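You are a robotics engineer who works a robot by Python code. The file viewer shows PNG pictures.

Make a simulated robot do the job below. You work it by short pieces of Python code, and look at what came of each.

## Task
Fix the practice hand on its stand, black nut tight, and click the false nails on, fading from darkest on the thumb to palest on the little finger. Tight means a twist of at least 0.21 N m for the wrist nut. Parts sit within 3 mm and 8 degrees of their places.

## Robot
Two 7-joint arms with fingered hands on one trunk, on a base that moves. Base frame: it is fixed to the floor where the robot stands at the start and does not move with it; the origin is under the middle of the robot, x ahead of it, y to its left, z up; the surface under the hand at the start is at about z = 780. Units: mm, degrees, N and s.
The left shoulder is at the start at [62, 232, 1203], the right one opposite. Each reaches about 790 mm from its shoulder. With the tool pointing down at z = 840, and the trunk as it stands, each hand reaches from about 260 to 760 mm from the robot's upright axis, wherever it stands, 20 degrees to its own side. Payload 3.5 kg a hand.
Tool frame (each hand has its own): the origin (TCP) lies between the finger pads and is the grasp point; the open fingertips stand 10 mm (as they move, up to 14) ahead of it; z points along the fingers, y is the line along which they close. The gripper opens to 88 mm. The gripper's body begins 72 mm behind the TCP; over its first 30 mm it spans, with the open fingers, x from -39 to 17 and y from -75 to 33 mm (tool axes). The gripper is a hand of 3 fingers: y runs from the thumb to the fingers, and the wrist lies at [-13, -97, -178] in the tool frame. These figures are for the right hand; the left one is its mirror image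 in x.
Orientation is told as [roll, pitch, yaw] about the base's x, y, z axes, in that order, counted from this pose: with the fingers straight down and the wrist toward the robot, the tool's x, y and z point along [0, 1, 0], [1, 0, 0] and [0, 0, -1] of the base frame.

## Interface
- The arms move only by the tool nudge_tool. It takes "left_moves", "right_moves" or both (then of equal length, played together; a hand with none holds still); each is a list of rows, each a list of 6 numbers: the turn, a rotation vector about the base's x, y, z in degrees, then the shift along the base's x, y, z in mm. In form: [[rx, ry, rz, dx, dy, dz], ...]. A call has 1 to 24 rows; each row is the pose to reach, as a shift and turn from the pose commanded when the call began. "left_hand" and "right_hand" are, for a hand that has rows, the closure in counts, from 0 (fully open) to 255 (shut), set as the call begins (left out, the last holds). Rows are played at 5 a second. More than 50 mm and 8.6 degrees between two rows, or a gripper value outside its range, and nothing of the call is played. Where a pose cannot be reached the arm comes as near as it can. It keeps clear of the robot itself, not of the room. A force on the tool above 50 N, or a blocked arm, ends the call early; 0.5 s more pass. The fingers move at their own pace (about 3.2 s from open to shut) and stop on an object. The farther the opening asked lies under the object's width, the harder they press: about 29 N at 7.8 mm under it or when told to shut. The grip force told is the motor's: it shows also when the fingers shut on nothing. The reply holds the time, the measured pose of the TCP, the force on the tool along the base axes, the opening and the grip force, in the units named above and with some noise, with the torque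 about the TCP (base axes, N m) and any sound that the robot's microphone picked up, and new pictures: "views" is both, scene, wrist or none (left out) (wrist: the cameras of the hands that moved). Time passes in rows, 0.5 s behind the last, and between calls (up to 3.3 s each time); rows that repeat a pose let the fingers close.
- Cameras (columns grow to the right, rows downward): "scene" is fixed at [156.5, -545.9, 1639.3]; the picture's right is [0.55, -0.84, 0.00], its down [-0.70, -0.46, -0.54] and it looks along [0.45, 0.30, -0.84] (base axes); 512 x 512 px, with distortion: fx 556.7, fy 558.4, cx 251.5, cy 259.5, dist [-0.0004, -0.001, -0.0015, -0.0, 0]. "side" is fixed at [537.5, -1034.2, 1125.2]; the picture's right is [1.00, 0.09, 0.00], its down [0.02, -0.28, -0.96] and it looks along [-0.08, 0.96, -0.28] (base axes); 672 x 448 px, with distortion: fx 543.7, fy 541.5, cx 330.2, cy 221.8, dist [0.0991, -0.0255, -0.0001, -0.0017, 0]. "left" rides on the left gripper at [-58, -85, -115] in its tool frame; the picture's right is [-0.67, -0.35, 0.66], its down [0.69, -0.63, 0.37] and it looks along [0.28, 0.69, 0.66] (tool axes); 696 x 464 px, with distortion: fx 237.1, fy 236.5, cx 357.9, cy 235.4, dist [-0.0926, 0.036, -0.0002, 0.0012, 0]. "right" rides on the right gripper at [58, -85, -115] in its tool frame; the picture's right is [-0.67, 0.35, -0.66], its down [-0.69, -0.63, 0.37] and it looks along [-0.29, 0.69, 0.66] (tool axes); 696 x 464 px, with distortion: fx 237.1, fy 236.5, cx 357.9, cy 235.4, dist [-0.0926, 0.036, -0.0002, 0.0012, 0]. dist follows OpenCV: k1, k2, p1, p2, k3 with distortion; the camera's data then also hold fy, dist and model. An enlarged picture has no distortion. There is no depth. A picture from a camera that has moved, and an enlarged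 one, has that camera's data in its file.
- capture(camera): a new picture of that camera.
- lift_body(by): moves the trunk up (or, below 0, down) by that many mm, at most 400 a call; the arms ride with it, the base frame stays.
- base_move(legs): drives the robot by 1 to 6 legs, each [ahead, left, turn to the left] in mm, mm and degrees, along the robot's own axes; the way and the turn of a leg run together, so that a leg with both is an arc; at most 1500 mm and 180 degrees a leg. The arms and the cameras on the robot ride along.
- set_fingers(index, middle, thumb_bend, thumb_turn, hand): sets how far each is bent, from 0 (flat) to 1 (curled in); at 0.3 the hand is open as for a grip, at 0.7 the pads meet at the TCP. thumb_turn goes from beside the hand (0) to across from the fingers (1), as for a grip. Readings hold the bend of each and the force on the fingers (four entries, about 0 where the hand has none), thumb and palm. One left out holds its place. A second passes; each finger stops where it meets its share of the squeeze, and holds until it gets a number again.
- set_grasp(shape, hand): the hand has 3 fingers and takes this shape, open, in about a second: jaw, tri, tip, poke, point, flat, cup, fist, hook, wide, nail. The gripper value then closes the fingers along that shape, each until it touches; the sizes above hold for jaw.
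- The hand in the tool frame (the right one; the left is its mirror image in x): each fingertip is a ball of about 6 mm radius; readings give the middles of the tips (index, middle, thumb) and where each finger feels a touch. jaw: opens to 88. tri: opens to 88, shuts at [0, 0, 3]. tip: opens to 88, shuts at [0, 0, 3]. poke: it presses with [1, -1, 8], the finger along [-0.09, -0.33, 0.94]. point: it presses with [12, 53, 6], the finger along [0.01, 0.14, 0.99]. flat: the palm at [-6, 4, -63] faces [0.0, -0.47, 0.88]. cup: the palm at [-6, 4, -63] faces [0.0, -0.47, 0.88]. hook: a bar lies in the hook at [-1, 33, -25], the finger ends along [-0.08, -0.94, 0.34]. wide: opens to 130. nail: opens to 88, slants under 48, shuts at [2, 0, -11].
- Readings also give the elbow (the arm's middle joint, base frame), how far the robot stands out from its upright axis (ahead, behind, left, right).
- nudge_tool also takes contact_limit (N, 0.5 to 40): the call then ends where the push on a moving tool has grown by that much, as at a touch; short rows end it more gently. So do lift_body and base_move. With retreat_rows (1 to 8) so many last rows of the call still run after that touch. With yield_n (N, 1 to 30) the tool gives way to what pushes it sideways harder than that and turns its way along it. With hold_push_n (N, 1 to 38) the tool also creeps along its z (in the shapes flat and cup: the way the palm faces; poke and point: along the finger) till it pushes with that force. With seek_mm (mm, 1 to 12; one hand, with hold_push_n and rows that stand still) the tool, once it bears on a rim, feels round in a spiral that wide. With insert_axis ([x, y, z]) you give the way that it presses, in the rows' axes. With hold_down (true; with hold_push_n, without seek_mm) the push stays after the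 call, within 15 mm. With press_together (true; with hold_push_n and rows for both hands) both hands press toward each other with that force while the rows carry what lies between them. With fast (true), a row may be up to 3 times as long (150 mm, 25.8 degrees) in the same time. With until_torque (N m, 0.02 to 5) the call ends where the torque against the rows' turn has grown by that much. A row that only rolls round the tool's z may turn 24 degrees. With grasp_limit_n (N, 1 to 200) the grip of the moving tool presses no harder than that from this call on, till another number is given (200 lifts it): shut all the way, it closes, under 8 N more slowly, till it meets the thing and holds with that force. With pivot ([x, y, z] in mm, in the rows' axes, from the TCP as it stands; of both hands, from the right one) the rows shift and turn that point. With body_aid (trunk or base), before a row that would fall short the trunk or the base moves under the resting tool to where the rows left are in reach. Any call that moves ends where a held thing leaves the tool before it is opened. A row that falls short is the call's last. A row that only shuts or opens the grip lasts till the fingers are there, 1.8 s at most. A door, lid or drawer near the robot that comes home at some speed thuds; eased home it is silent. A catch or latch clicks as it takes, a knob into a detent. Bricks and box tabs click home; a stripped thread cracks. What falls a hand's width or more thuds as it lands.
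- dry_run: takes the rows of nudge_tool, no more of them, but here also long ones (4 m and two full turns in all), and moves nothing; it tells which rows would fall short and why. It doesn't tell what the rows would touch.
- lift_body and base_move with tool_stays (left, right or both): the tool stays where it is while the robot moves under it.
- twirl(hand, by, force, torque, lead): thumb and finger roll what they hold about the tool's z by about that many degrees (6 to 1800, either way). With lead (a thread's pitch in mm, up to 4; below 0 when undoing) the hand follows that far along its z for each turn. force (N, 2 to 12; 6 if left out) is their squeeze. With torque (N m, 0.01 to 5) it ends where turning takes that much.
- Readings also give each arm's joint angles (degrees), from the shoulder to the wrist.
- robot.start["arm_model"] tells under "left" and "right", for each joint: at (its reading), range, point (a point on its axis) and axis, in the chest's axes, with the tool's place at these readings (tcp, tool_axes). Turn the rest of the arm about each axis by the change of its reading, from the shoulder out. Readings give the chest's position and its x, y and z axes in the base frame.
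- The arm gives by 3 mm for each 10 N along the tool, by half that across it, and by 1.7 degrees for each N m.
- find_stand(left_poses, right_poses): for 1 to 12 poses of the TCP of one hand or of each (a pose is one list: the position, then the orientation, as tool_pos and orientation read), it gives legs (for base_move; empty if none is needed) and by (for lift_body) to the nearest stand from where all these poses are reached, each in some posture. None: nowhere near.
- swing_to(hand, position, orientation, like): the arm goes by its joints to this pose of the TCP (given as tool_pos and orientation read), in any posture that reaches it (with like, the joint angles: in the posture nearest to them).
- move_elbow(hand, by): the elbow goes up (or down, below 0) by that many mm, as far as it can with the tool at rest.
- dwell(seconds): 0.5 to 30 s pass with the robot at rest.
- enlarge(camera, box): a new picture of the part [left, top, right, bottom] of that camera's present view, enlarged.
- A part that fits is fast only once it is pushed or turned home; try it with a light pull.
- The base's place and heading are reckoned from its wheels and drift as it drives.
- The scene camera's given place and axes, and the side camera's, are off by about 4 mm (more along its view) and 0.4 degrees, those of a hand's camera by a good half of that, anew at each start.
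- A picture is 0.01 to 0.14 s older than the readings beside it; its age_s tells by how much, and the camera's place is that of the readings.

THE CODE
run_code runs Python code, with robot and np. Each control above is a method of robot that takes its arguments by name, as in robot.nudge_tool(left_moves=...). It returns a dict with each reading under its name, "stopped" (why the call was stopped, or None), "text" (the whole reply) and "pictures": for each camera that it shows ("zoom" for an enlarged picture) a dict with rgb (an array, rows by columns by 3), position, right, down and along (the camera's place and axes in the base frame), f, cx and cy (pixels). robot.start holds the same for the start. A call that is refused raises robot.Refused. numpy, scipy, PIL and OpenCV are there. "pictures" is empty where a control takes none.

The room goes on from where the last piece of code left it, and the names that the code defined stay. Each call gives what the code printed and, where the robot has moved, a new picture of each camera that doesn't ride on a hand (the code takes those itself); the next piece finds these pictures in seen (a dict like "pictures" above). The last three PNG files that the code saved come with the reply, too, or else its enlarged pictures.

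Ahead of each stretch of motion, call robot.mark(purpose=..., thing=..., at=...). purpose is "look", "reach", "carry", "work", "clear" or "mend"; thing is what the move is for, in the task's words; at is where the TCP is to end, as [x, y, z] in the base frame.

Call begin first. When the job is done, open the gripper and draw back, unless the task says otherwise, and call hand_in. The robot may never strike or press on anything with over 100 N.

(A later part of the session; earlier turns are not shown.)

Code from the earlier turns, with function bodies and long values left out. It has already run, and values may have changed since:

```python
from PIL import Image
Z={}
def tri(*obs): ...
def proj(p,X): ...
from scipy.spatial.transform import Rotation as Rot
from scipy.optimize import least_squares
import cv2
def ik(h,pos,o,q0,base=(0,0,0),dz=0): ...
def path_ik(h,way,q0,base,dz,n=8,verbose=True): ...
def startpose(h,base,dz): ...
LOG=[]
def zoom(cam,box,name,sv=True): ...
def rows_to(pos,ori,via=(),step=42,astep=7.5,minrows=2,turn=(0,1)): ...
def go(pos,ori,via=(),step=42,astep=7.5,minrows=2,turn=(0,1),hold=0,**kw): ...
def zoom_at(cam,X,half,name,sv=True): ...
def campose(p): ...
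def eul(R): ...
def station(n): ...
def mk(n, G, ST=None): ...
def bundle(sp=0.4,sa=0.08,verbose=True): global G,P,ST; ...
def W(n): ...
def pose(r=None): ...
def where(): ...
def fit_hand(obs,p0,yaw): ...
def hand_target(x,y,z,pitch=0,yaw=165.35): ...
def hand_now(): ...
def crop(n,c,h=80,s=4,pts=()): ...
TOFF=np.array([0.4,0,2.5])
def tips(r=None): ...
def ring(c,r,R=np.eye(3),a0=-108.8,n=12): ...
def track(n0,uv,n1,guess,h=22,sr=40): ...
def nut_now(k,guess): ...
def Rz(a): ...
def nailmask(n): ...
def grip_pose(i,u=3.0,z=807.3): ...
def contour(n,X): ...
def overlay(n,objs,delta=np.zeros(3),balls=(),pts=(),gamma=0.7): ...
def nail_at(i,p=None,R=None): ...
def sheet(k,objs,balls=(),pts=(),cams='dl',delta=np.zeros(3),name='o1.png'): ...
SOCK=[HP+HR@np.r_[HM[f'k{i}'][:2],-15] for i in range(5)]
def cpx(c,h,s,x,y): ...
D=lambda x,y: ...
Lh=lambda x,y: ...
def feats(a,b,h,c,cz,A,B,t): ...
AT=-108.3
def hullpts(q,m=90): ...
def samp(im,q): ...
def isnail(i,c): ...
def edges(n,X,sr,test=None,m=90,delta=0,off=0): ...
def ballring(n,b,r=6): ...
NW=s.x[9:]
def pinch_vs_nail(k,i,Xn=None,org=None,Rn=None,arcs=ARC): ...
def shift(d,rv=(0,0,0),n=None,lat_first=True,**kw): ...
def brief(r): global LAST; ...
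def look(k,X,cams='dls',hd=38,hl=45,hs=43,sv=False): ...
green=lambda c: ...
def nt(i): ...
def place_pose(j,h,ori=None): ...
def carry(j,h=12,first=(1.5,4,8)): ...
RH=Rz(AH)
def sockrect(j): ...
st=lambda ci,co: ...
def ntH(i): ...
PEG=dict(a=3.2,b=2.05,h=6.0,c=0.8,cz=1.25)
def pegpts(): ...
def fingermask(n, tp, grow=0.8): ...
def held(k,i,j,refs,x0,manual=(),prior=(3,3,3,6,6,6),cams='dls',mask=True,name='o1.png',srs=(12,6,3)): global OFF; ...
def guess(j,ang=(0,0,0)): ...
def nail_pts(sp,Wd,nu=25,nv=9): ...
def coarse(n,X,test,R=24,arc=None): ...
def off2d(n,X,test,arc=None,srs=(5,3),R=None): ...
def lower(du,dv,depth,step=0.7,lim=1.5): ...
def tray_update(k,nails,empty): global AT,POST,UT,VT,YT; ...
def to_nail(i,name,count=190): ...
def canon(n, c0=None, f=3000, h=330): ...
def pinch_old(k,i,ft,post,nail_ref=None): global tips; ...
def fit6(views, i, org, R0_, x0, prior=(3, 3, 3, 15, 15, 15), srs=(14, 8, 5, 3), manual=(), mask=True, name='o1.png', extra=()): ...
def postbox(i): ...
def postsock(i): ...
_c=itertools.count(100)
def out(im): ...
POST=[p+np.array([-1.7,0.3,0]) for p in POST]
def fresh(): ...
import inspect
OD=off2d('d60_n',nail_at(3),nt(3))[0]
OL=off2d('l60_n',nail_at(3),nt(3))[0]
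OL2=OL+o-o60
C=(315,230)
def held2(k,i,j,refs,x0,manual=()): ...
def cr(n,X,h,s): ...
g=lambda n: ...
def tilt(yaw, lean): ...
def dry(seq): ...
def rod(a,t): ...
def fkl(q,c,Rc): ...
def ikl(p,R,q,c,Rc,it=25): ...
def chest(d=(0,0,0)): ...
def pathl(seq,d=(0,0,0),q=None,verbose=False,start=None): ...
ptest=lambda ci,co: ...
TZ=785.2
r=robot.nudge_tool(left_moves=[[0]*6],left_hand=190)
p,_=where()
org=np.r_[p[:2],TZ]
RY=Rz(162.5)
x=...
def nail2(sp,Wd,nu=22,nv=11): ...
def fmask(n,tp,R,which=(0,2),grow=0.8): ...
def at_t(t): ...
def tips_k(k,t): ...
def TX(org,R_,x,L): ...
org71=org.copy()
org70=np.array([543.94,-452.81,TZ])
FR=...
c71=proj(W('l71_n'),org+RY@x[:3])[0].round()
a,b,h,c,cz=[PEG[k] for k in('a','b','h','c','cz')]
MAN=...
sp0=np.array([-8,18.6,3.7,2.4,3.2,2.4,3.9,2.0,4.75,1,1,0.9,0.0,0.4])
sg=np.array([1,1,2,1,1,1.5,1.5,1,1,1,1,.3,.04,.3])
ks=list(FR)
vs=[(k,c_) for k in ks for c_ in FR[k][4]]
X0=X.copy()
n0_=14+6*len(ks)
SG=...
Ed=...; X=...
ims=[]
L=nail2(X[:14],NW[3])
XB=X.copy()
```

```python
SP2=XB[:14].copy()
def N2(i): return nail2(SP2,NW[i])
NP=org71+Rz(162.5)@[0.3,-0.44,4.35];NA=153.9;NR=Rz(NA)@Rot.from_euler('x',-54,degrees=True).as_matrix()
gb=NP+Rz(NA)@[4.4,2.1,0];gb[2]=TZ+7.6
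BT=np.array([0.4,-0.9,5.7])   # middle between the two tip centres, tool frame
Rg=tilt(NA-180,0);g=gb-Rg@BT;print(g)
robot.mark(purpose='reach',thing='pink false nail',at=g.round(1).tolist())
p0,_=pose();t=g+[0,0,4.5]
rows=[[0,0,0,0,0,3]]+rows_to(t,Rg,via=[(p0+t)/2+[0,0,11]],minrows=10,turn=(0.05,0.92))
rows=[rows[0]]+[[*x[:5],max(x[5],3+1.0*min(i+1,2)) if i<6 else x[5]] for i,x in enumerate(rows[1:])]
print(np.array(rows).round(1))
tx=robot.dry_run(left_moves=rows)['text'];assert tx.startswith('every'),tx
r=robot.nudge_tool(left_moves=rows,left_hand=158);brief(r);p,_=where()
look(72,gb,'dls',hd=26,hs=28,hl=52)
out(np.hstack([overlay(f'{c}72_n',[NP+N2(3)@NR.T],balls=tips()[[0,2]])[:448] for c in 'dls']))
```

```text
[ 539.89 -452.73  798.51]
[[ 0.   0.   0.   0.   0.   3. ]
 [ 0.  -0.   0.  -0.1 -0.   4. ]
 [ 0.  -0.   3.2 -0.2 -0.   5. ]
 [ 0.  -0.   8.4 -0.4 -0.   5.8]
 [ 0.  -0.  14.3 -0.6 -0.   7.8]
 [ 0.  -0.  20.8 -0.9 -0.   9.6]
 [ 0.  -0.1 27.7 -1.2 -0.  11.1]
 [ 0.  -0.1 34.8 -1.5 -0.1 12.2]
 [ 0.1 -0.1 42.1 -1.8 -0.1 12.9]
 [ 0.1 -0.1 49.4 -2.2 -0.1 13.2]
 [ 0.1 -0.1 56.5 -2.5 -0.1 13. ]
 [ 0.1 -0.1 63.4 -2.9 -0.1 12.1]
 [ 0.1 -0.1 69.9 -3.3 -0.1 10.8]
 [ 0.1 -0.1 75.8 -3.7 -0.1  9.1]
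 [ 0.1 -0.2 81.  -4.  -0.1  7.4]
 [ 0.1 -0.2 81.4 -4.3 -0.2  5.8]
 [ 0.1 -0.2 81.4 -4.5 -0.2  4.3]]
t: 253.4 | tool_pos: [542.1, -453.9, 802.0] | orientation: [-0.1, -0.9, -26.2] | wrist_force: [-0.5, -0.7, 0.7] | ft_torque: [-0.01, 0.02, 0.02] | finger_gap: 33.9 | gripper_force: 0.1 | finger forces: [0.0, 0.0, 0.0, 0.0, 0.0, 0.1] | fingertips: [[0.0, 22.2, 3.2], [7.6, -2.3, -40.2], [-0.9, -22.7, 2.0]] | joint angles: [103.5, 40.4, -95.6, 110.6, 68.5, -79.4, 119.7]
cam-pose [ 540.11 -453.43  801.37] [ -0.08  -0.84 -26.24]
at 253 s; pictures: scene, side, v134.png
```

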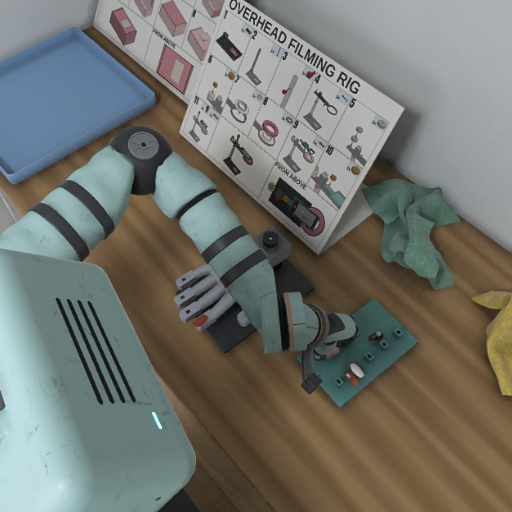

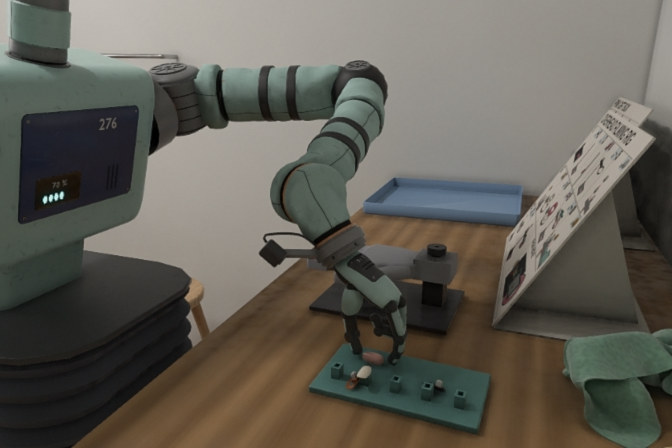

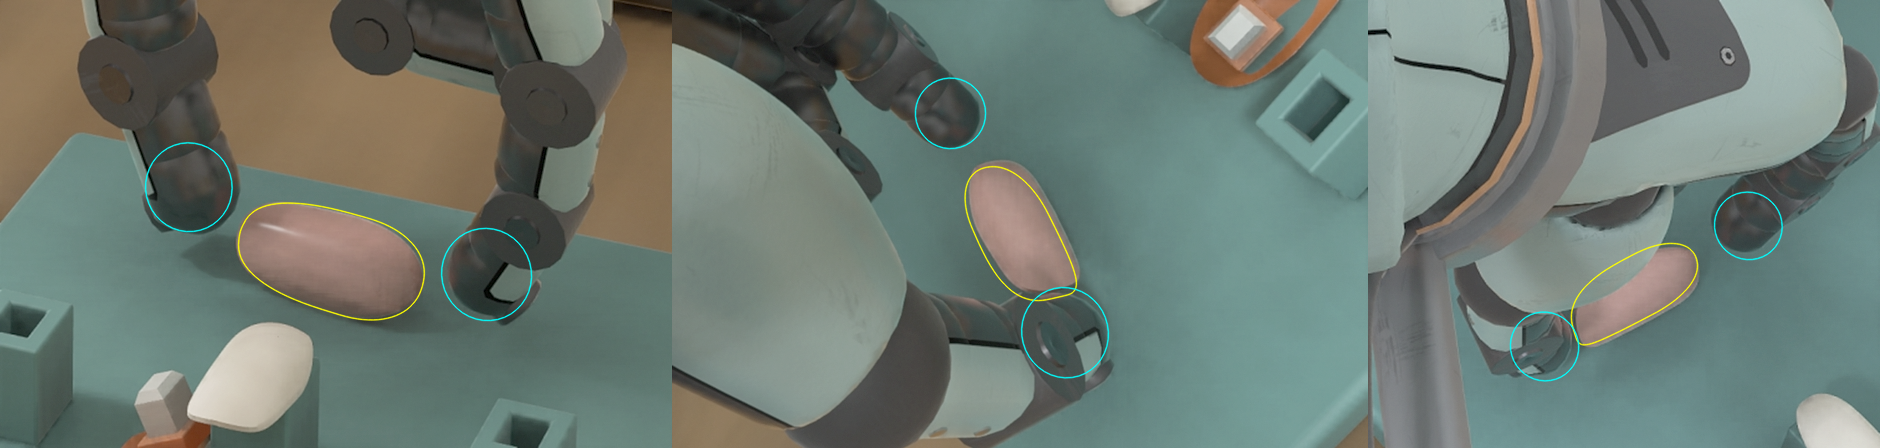

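```python
def fitn(views,i,org,R_,x0,sig=(3,3,3,10,10,10),osig=dict(d=1.5,s=1.5,l=8),srs=(12,7,4,3),manual={},test=None,extra=(),keep=None,quiet=False,hs=(110,3),peg=False):
    ns=list(views);X0=np.r_[x0,np.concatenate([views[n] for n in ns])].astype(float);X=X0.copy();SG=np.r_[sig,np.concatenate([[osig[n[0]]]*2 for n in ns])]
    L=N2(i);tp=tips();_,Rt=pose();cs={n:W(n) for n in ns}
    for sr in srs:
        Ed={}
        for iv,n in enumerate(ns):
            Xn=TX(org,R_,X[:6],L);q,nr=edges(n,Xn,sr,test or ntH(i),off=X[6+2*iv:][:2],m=120);cam=cs[n]['position']
            wh=[j for j in(0,2) if np.linalg.norm(tp[j]-cam)<np.linalg.norm(Xn.mean(0)-cam)+8]
            m=fmask(n,tp,Rt,wh,1.0);ok=m[q[:,1].astype(int),q[:,0].astype(int)]==0
            if keep: ok&=keep(n,q,nr)
            Ed[n]=(q[ok],nr[ok])
        def f(X):
            r=[]
            for iv,n in enumerate(ns):
                off=X[6+2*iv:][:2];q,nr=Ed[n]
                if len(q): r.append(0.4*(((q-off)*nr).sum(1)-(proj(cs[n],TX(org,R_,X[:6],L))@nr.T).max(0)))
                for P_,uv in manual.get(n,[]): r.append(1.5*(proj(cs[n],TX(org,R_,X[:6],P_))[0]+off-uv))
            return np.concatenate(r+[(X-X0)/SG]*2)
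        s=least_squares(f,X,loss='soft_l1',f_scale=0.8,x_scale=SG);X=s.x
    x=X[:6];offs={n:X[6+2*iv:][:2] for iv,n in enumerate(ns)};tip=((TX(org,R_,x,[0,0,-6])-org)@R_)[0]
    print('nail',x,'peg tip',tip,{n:(len(Ed[n][0]),offs[n].round(1).tolist()) for n in ns})
    if not quiet:
        ims=[];h_,s_=hs
        for n in ns:
            cc=(proj(cs[n],TX(org,R_,x,[4,0,0]))[0]+offs[n]).round();im=crop(n,cc,h_,s_);tr=lambda q:((q-cc+h_)*s_*16).astype(np.int32)
            for P_,col in[(TX(org,R_,x,L),(255,255,0)),(TX(org,R_,x,pegpts()),(0,255,255))]+[(e,(0,255,0)) for e in extra]:
                cv2.polylines(im,[cv2.convexHull(tr(proj(cs[n],P_)+offs[n]))],True,col,1,cv2.LINE_AA,4)
            for q in tr(Ed[n][0]): cv2.circle(im,tuple(int(v) for v in q),20,(0,0,255),-1,cv2.LINE_AA,4)
            ims.append(im)
        out(np.hstack(ims))
    return x,tip,offs
def ballsfit(offs,arcs):
    tp=tips();res=[];ims=[]
    for j in(0,2):
        obs=[]
        for n in offs:
            if (n[0],j) not in arcs: continue
            B=ballring(n,tp[j]);ob,q,e=off2d(n,B,None,arcs[n[0],j],srs=(9,4,3));c0=proj(W(n),tp[j])[0]
            cc=(c0+ob).round();im=crop(n,cc,56,3);tr=lambda q:((q-cc+56)*3*16).astype(np.int32)
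            cv2.polylines(im,[tr(proj(W(n),B)+ob)],True,(0,255,255),1,cv2.LINE_AA,4)
            for q_ in tr(q): cv2.circle(im,tuple(int(v) for v in q_),20,(255,0,0),-1,cv2.LINE_AA,4)
            ims.append(im);obs.append((W(n),*(c0+ob-offs[n])));print(n,j,ob.round(1),len(q),round(e,1),end=' | ')
        X_,e=tri(*obs);res.append(X_);print(e)
    out(np.hstack(ims));return np.array(res)
orgN=np.r_[NP[:2],TZ]
x,tip,offs=fitn({'d72_n':[-1.7,0.8],'l72_n':[6,-5],'s72_n':[1,2]},3,orgN,Rz(NA),[0,0,4.4,-54,0,0],sig=(3,3,.3,3,2,10),keep=lambda n,q,nr:(nr@[.6,.8]>-0.35) if n[0]=='s' else np.ones(len(q),bool))
B=ballsfit(offs,{('d',0):(100,215),('d',2):(-15,90),('l',0):(-35,125),('l',2):(-90,-25),('s',0):(20,220),('s',2):(-40,60)})
print((B-orgN)@Rz(NA),'\nnail frame',(B-TX(orgN,Rz(NA),x,[0,0,0]))@Rz(NA)@Rot.from_euler('xyz',x[3:],degrees=True).as_matrix())
```

```text
nail [  0.     0.27   4.4  -56.16  -1.28  -0.06] peg tip [ 0.07 -4.71  1.06] {'d72_n': (65, [-1.7, 0.8]), 'l72_n': (87, [1.1, -5.3]), 's72_n': (35, [1.0, 2.2])}
d72_n 0 [ 7.2 -3.9] 30 0.5 | l72_n 0 [-5.6  0.2] 40 0.5 | s72_n 0 [-3.6 -7.7] 50 0.5 | [0.1, 0.2, 0.1]
d72_n 2 [7.1 2. ] 27 0.4 | l72_n 2 [-5.8  5.4] 16 0.7 | s72_n 2 [ 0.8 -7.9] 19 0.5 | [0.2, 0.6, 0.8]
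[[-19.62   0.78  10.7 ]
 [ 25.2    1.58  10.5 ]] 
nail frame [[-19.48  -5.32   4.16]
 [ 25.32  -3.85   4.19]]
at 253 s; pictures: v135.png
```

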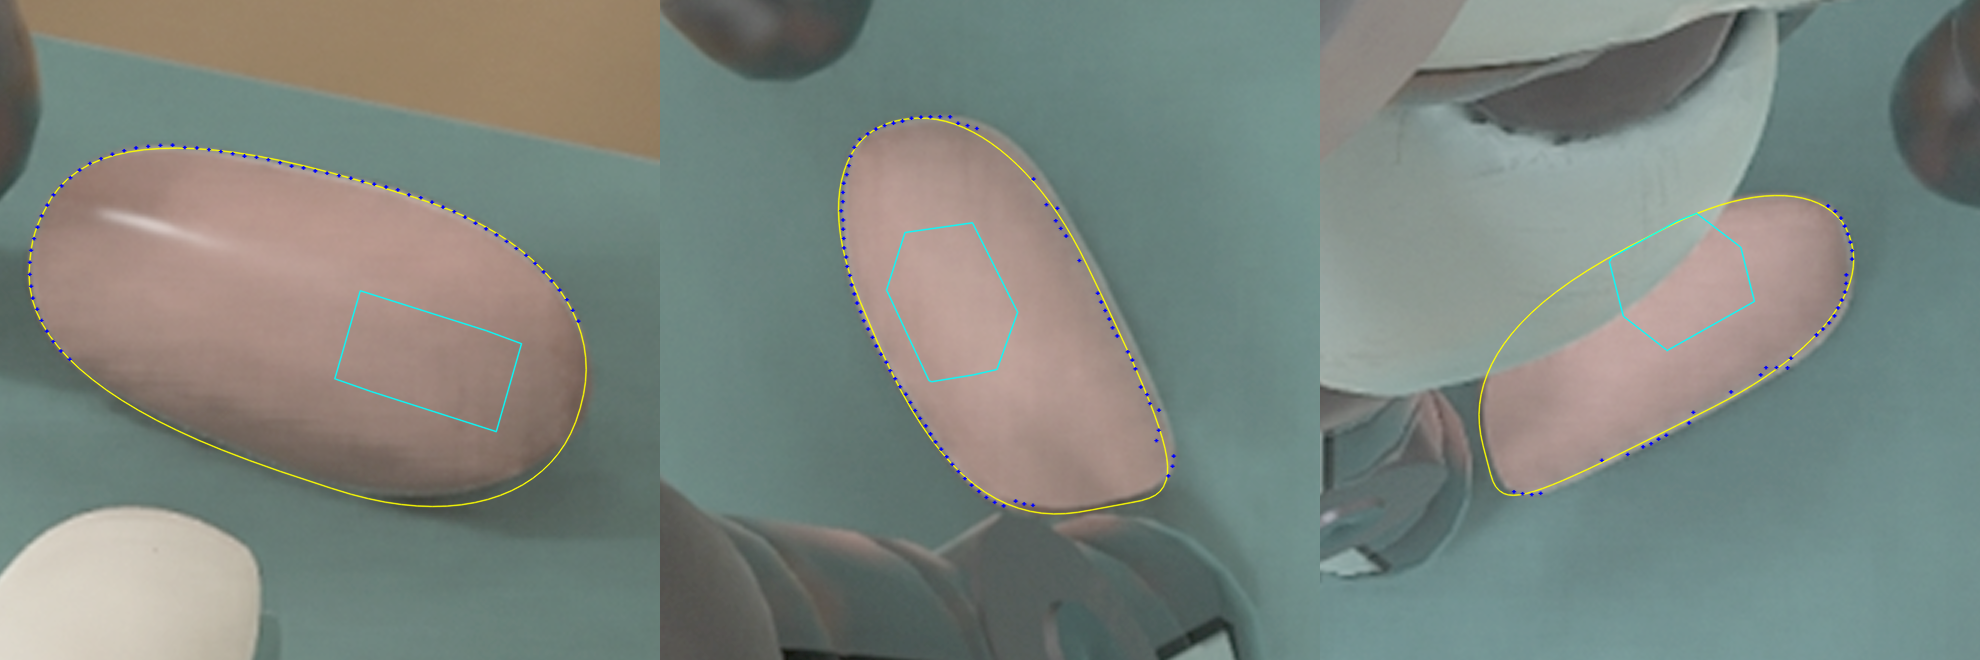

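```python
def out(im):
    if im.shape[1]>1990: im=cv2.resize(im,None,fx=1990/im.shape[1],fy=1990/im.shape[1],interpolation=cv2.INTER_AREA)
    n=f'v{next(_c)}.png';Image.fromarray(im).save(n);return n
ong=lambda ci,co:(ci[...,0]>0.88*ci[...,1])&(co[...,0]<0.82*co[...,1])
x,tip,offs=fitn({'d72_n':[-1.7,0.8],'l72_n':[4,-6],'s72_n':[1,2]},3,orgN,Rz(NA),[0,0,4.4,-54,0,0],sig=(3,3,.3,3,2,10),test=ong,keep=lambda n,q,nr:(nr@[.6,.8]>-0.35) if n[0]=='s' else (nr[:,1]<0.6) if n[0]=='d' else np.ones(len(q),bool))
ARCL={('d',0):(100,215),('d',2):(-15,90),('l',0):(-35,125),('l',2):(-90,-25),('s',0):(20,220),('s',2):(-40,60)}
B=ballsfit(offs,ARCL)
def innail(B,org,R_,x): return (B-TX(org,R_,x,[0,0,0]))@R_@Rot.from_euler('xyz',x[3:],degrees=True).as_matrix()
print((B-orgN)@Rz(NA),'\nnail frame',innail(B,orgN,Rz(NA),x))
```

```text
nail [ -0.06   0.39   4.4  -51.51  -1.57  -0.15] peg tip [ 0.03 -4.31  0.66] {'d72_n': (74, [-1.6, 0.9]), 'l72_n': (101, [2.7, -5.8]), 's72_n': (58, [1.0, 1.9])}
d72_n 0 [ 7.2 -3.9] 30 0.5 | l72_n 0 [-5.6  0.2] 40 0.5 | s72_n 0 [-3.6 -7.7] 50 0.5 | [0.0, 0.0, 0.0]
d72_n 2 [7.1 2. ] 27 0.4 | l72_n 2 [-5.8  5.4] 16 0.7 | s72_n 2 [ 0.8 -7.9] 19 0.5 | [0.2, 0.7, 0.8]
[[-19.62   0.78  10.7 ]
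 [ 25.15   1.45  10.5 ]] 
nail frame [[-19.38  -5.14   4.52]
 [ 25.37  -3.53   4.25]]
at 253 s; pictures: v137.png, v138.png
```

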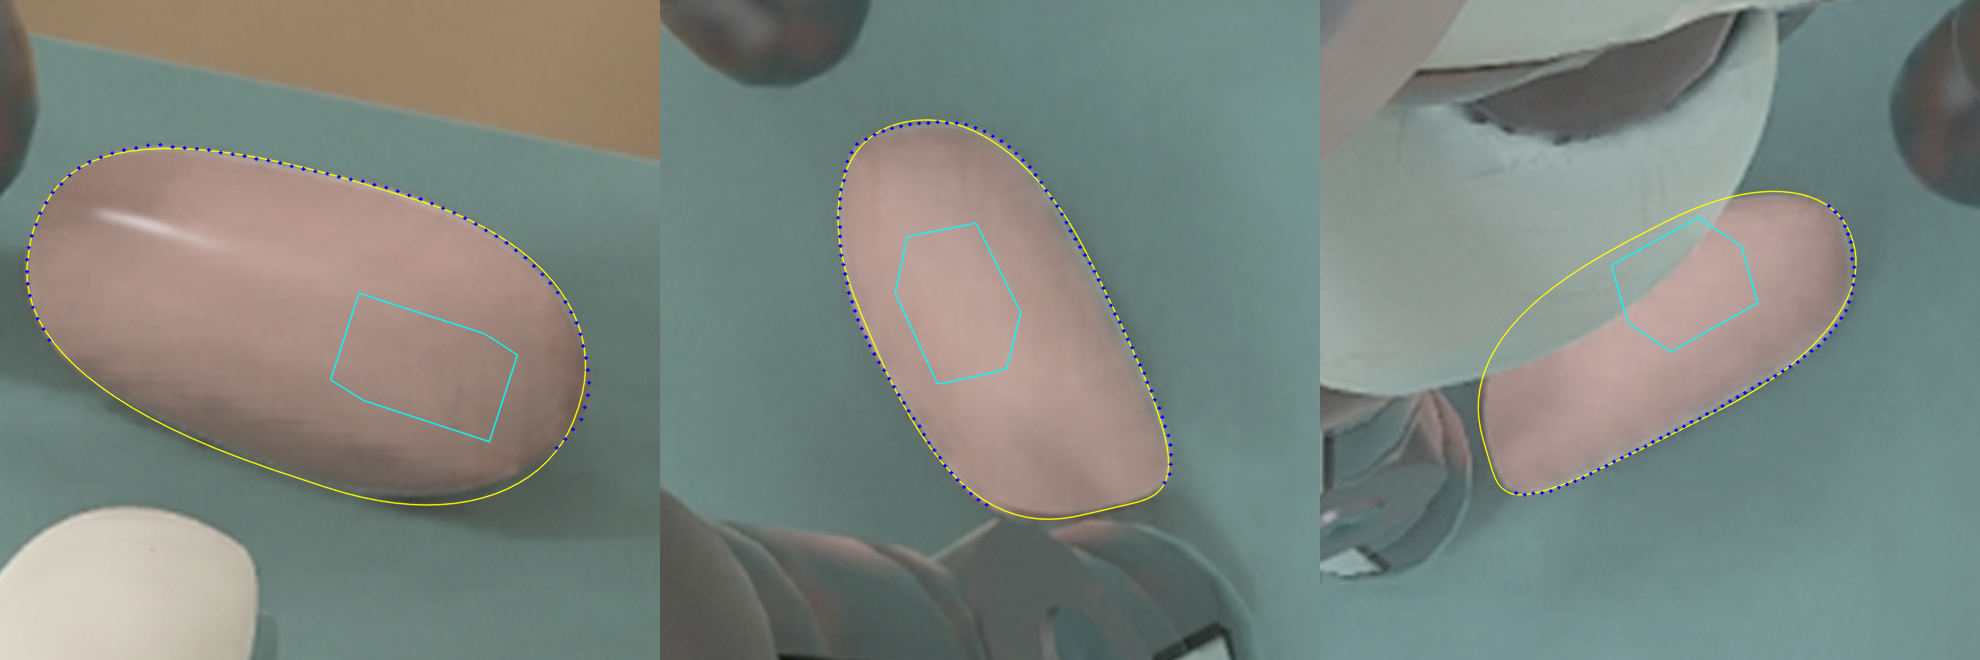

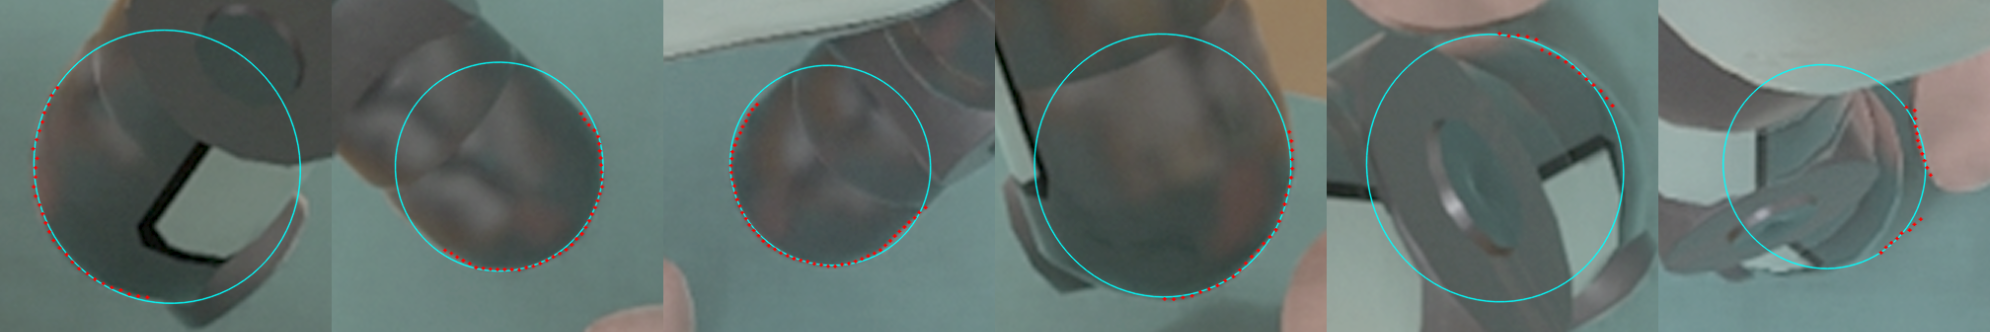

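```python
xN=x.copy()
shift(Rz(NA)@[1.6,1.25,-2.9])
look(73,gb,'dls',hd=26,hs=28,hl=52)
kp=lambda n,q,nr:(nr@[.6,.8]>-0.35) if n[0]=='s' else (nr[:,1]<0.6) if n[0]=='d' else np.ones(len(q),bool)
def flank(k,i,org,R_,xN,offs,arcs=ARCL,test=ong,keep=kp):
    v={f'{n[0]}{k}_n':o for n,o in offs.items()};n=f'l{k}_n';v[n]=off2d(n,TX(org,R_,xN,N2(i)),test,R=24)[0]
    x,tip,of=fitn(v,i,org,R_,xN,sig=(.3,.3,.05,.3,.3,1),osig=dict(d=.3,s=.3,l=10),test=test,keep=keep,srs=(6,4,3))
    B=ballsfit(of,arcs);print('tips from nail origin',(B-org)@R_-[x[0],x[1],0],'\nnail frame',innail(B,org,R_,x));return B,x,of
B,x,offs=flank(73,3,orgN,Rz(NA),xN,offs)
```

```text
t: 254.1 | tool_pos: [539.2, -453.1, 799.3] | orientation: [-0.1, -0.8, -26.2] | wrist_force: [0.0, -0.1, -0.2] | ft_torque: [0.01, 0.02, -0.02] | finger_gap: 33.9 | gripper_force: 0.0 | finger forces: [0.0, 0.0, 0.1, 0.0, 0.0, 0.0] | fingertips: [[0.0, 22.2, 3.2], [7.6, -2.3, -40.2], [-0.9, -22.7, 2.0]] | joint angles: [103.2, 40.2, -95.8, 110.9, 68.1, -79.7, 120.3]
nail [ -0.08   0.41   4.4  -51.5   -1.63  -0.22] peg tip [ 0.01 -4.29  0.66] {'d73_n': (74, [-1.7, 0.9]), 'l73_n': (108, [-4.9, -10.2]), 's73_n': (64, [1.0, 1.9])}
d73_n 0 [-1.4 -0.9] 30 0.5 | l73_n 0 [-6.3 -0. ] 40 0.4 | s73_n 0 [-7.5 -2. ] 50 0.4 | [0.1, 0.1, 0.1]
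d73_n 2 [-1.8  3.4] 27 0.3 | l73_n 2 [-3.5  7.6] 16 0.3 | s73_n 2 [  7.4 -11.3] 23 0.4 | [0.8, 1.7, 2.4]
tips from nail origin [[-17.35   0.9    8.  ]
 [ 26.67   1.75   8.4 ]] 
nail frame [[-17.24  -2.69   3.2 ]
 [ 26.76  -1.38   3.47]]
at 254 s; pictures: scene, side, v139.png, v140.png
```

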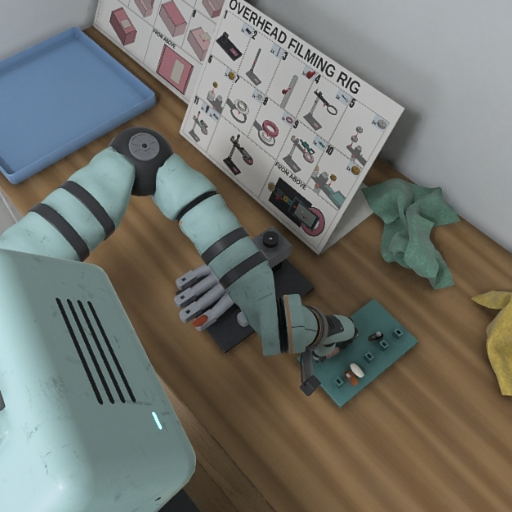

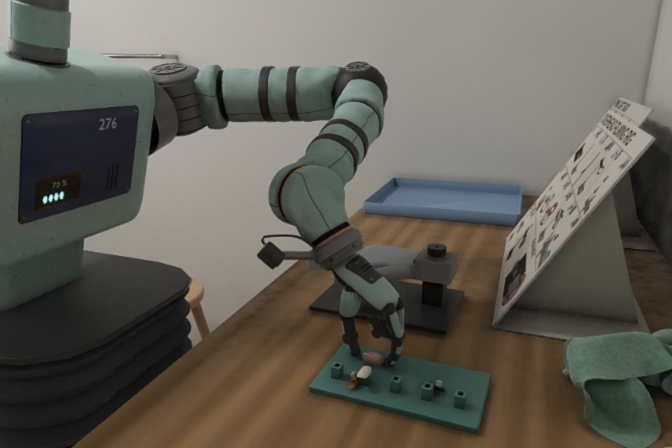

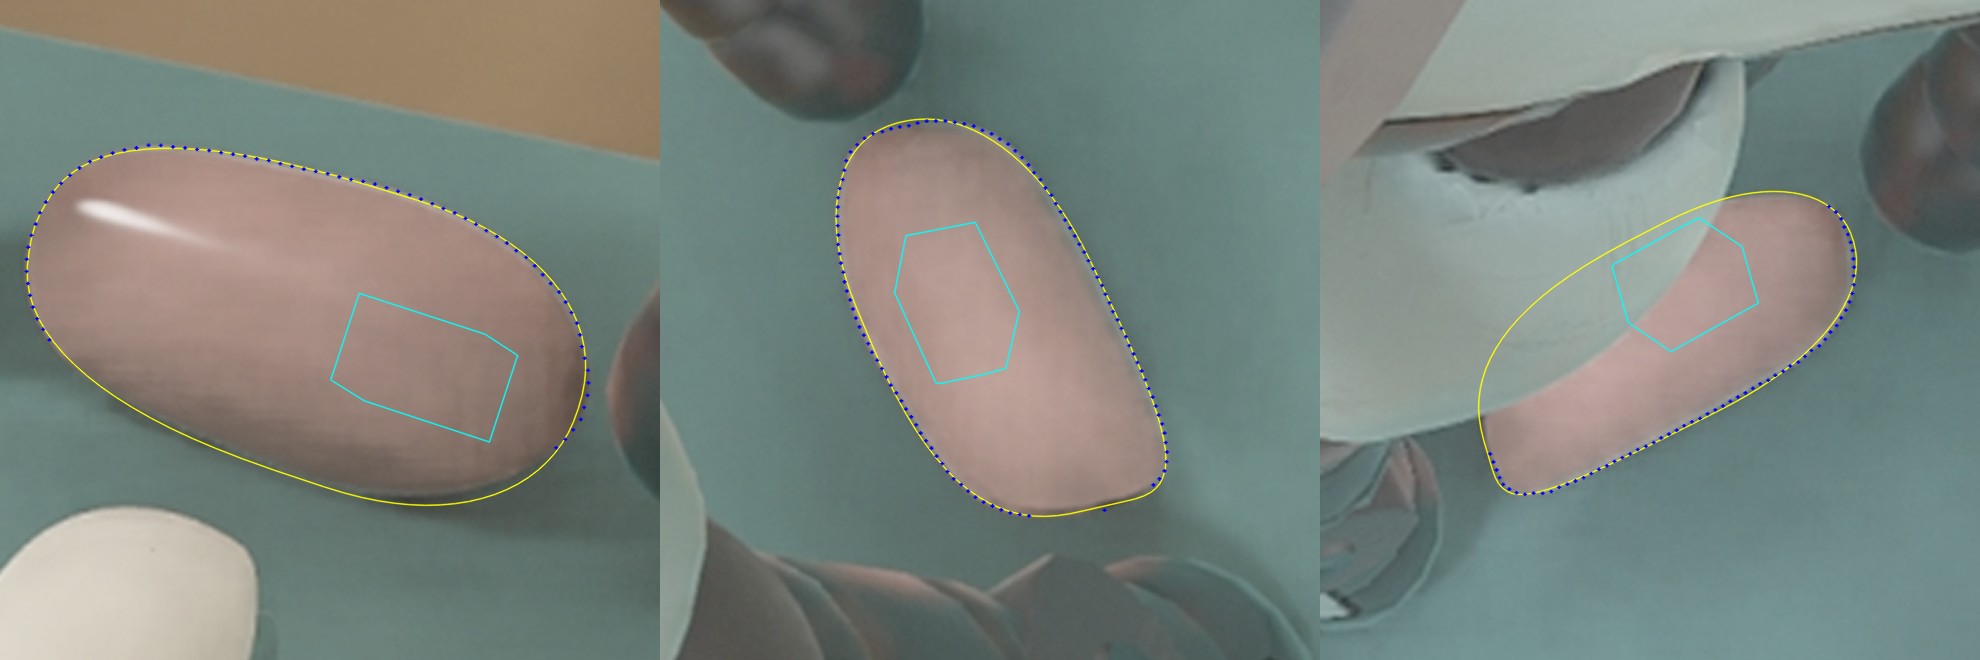

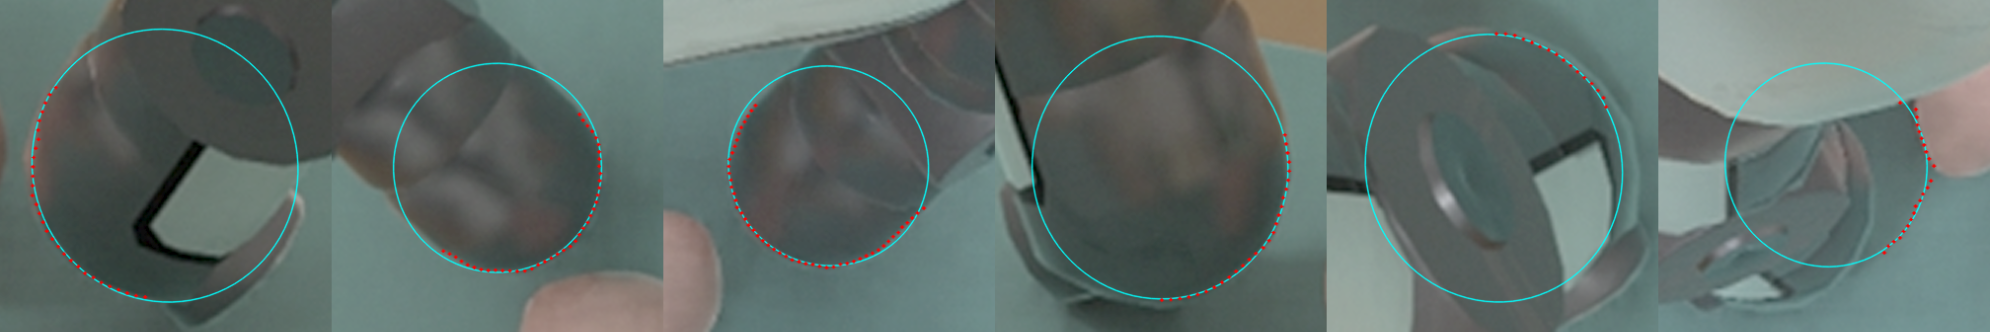

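```python
del ARCL[('s',2)]
r=robot.nudge_tool(left_moves=[[0]*6],left_hand=255,grasp_limit_n=2);brief(r)
look(74,gb,'dls',hd=26,hs=28,hl=52)
v={f'{n[0]}74_n':o for n,o in offs.items()}
x,tip,of=fitn(v,3,orgN,Rz(NA),xN,osig=dict(d=.3,s=.3,l=3),test=ong,keep=kp)
out(np.hstack([overlay(f'{c}74_n',[])[:448] for c in 'dls']))
```

```text
t: 255.2 | tool_pos: [539.2, -453.2, 799.5] | orientation: [-0.1, -0.9, -26.2] | wrist_force: [-0.2, -0.4, 1.3] | mean force: [-0.12, 0.19, 0.23] | ft_torque: [0.0, 0.01, -0.01] | finger_gap: 25.2 | gripper_force: 2.0 | finger forces: [1.3, 0.0, 0.1, 0.1, 1.4, 0.1] | fingertips: [[-0.4, 18.7, 2.8], [7.5, -3.2, -41.8], [0.1, -16.3, 1.6]] | touch: [[1.5, 14.5, 5.2], -, [-1.7, -12.6, 1.4]] | joint angles: [103.2, 40.2, -95.7, 110.9, 68.1, -79.7, 120.3]
nail [  0.07   0.36   4.57 -53.84  -1.98  -1.08] peg tip [ 0.1  -4.49  1.03] {'d74_n': (39, [-1.7, 0.9]), 'l74_n': (81, [-5.5, -10.9]), 's74_n': (41, [1.0, 1.9])}
at 255 s; pictures: scene, side, v141.png, v142.png
```

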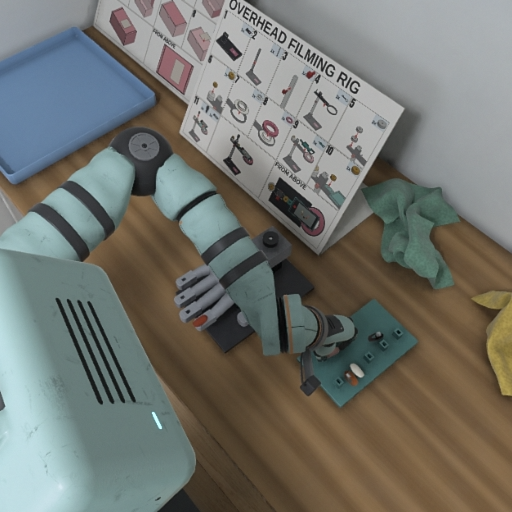

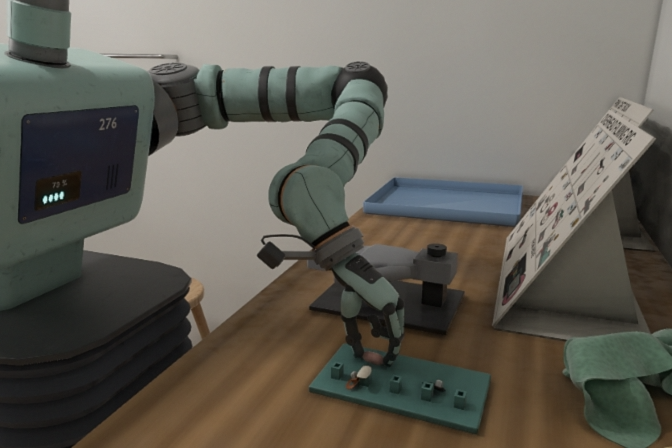

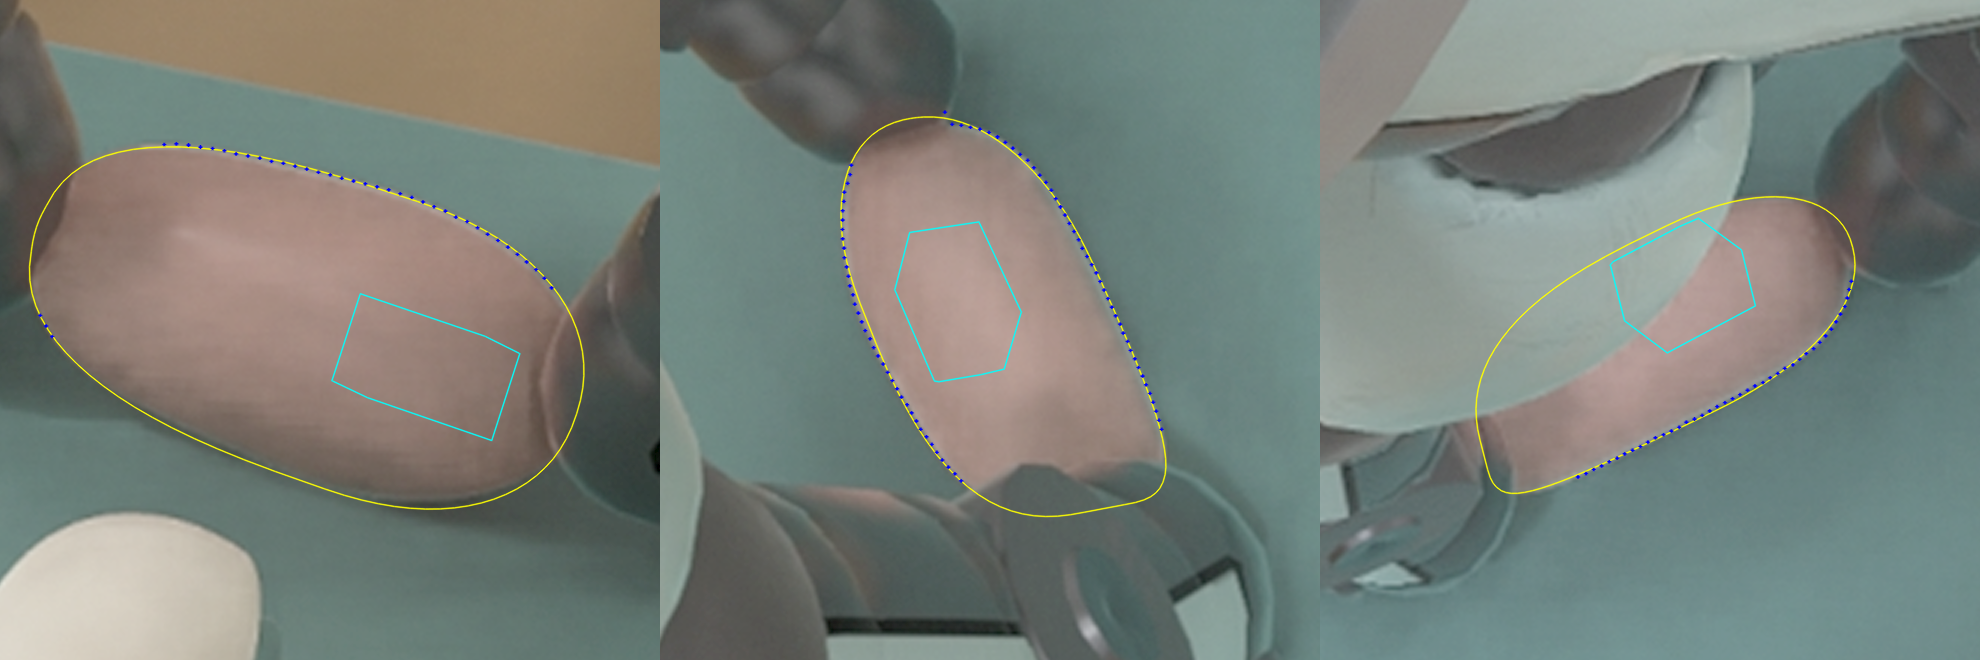

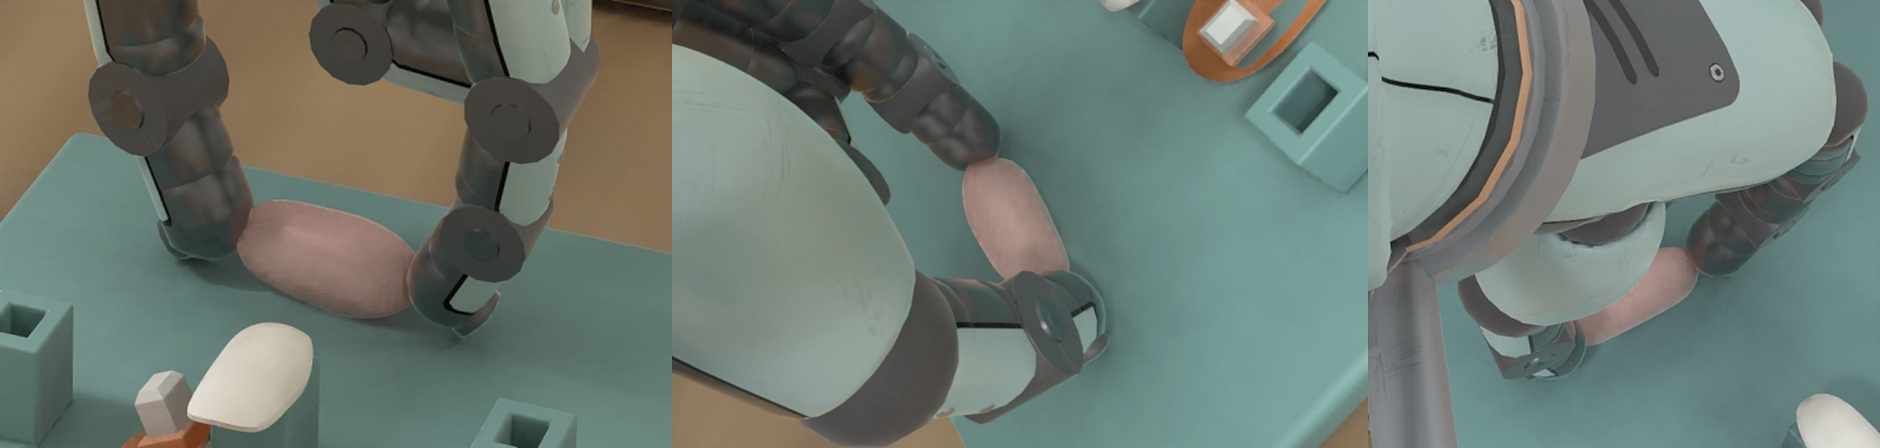

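```python
robot.mark(purpose='carry',thing='pink false nail',at=(SOCK[3]+[-3,5,8]).round(1).tolist())
r=robot.nudge_tool(left_moves=[[0,0,0,0,0,1.2],[0,0,0,0,0,3]]);brief(r);where()
look(75,gb,'dls',hd=26,hs=28,hl=52)
v={f'{n[0]}75_n':o for n,o in offs.items()};v['l75_n']=off2d('l75_n',TX(orgN,Rz(NA),x+[0,0,3,0,0,0],N2(3)),ong,R=24)[0]
x75,tip,of=fitn(v,3,orgN,Rz(NA),x+[0,0,3,0,0,0],osig=dict(d=.3,s=.3,l=8),test=ong,keep=kp)
out(np.hstack([overlay(f'{c}75_n',[])[:448] for c in 'dls']))
```

```text
t: 256.0 | tool_pos: [539.6, -452.7, 801.0] | orientation: [-0.1, -0.9, -26.2] | wrist_force: [-0.7, -0.2, -0.1] | ft_torque: [0.02, -0.03, 0.01] | finger_gap: 21.9 | gripper_force: 2.0 | finger forces: [0.1, 0.0, 0.0, 0.0, 0.1, 0.0] | fingertips: [[-0.2, 17.8, 2.9], [6.4, -2.9, -42.4], [-0.3, -15.4, 2.1]] | joint angles: [103.5, 40.4, -95.6, 111.1, 68.5, -79.9, 120.3]
cam-pose [ 539.25 -453.25  800.7 ] [ -0.04  -0.77 -26.37]
nail [  1.03  -1.28   7.27 -60.43   0.56   6.24] peg tip [ 1.57 -6.47  4.31] {'d75_n': (0, [-1.7, 0.9]), 'l75_n': (21, [-6.0, -22.7]), 's75_n': (3, [1.0, 1.9])}
at 256 s; pictures: scene, side, v143.png, v144.png
```

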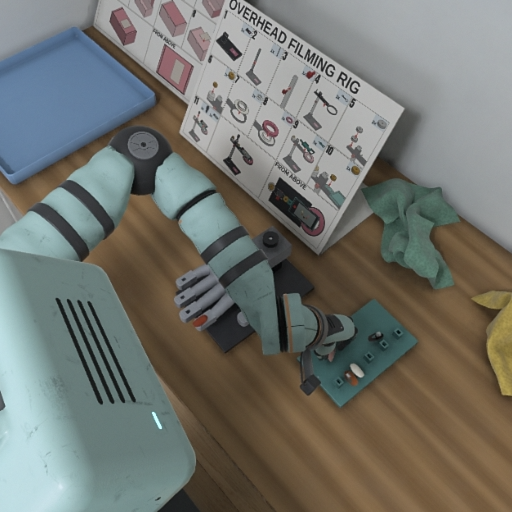

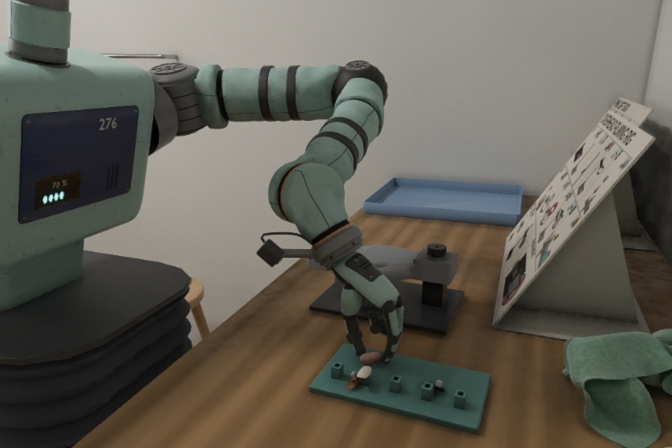

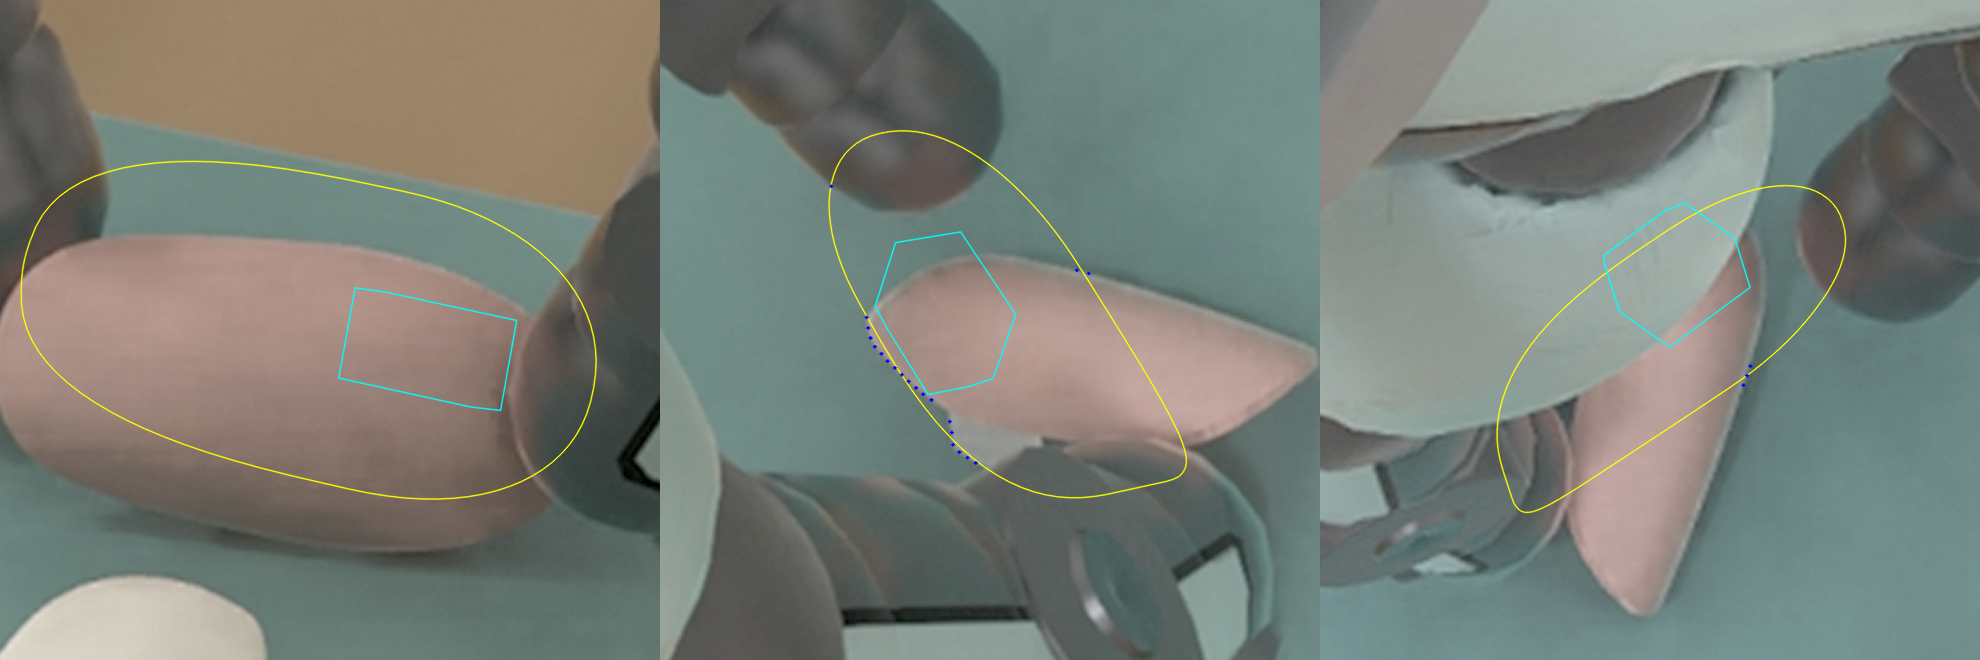

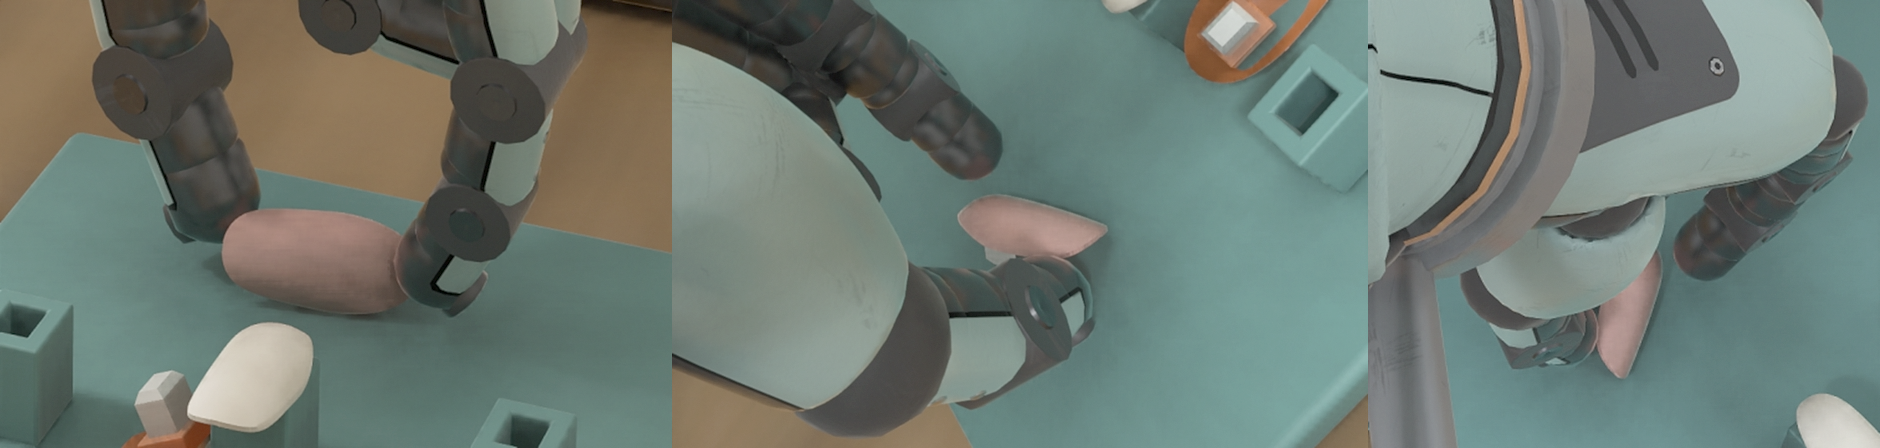

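```python
look(76,gb,'dls',hd=26,hs=28,hl=52)
out(np.hstack([overlay(f'{c}76_n',[])[:448] for c in 'dls']))
c_=robot.capture(camera='left');print([k for k in c_],c_['text'][:600])
```

```text
['stopped', 'text', 'taken', 'pictures'] taken
at 257 s; pictures: v145.png
```

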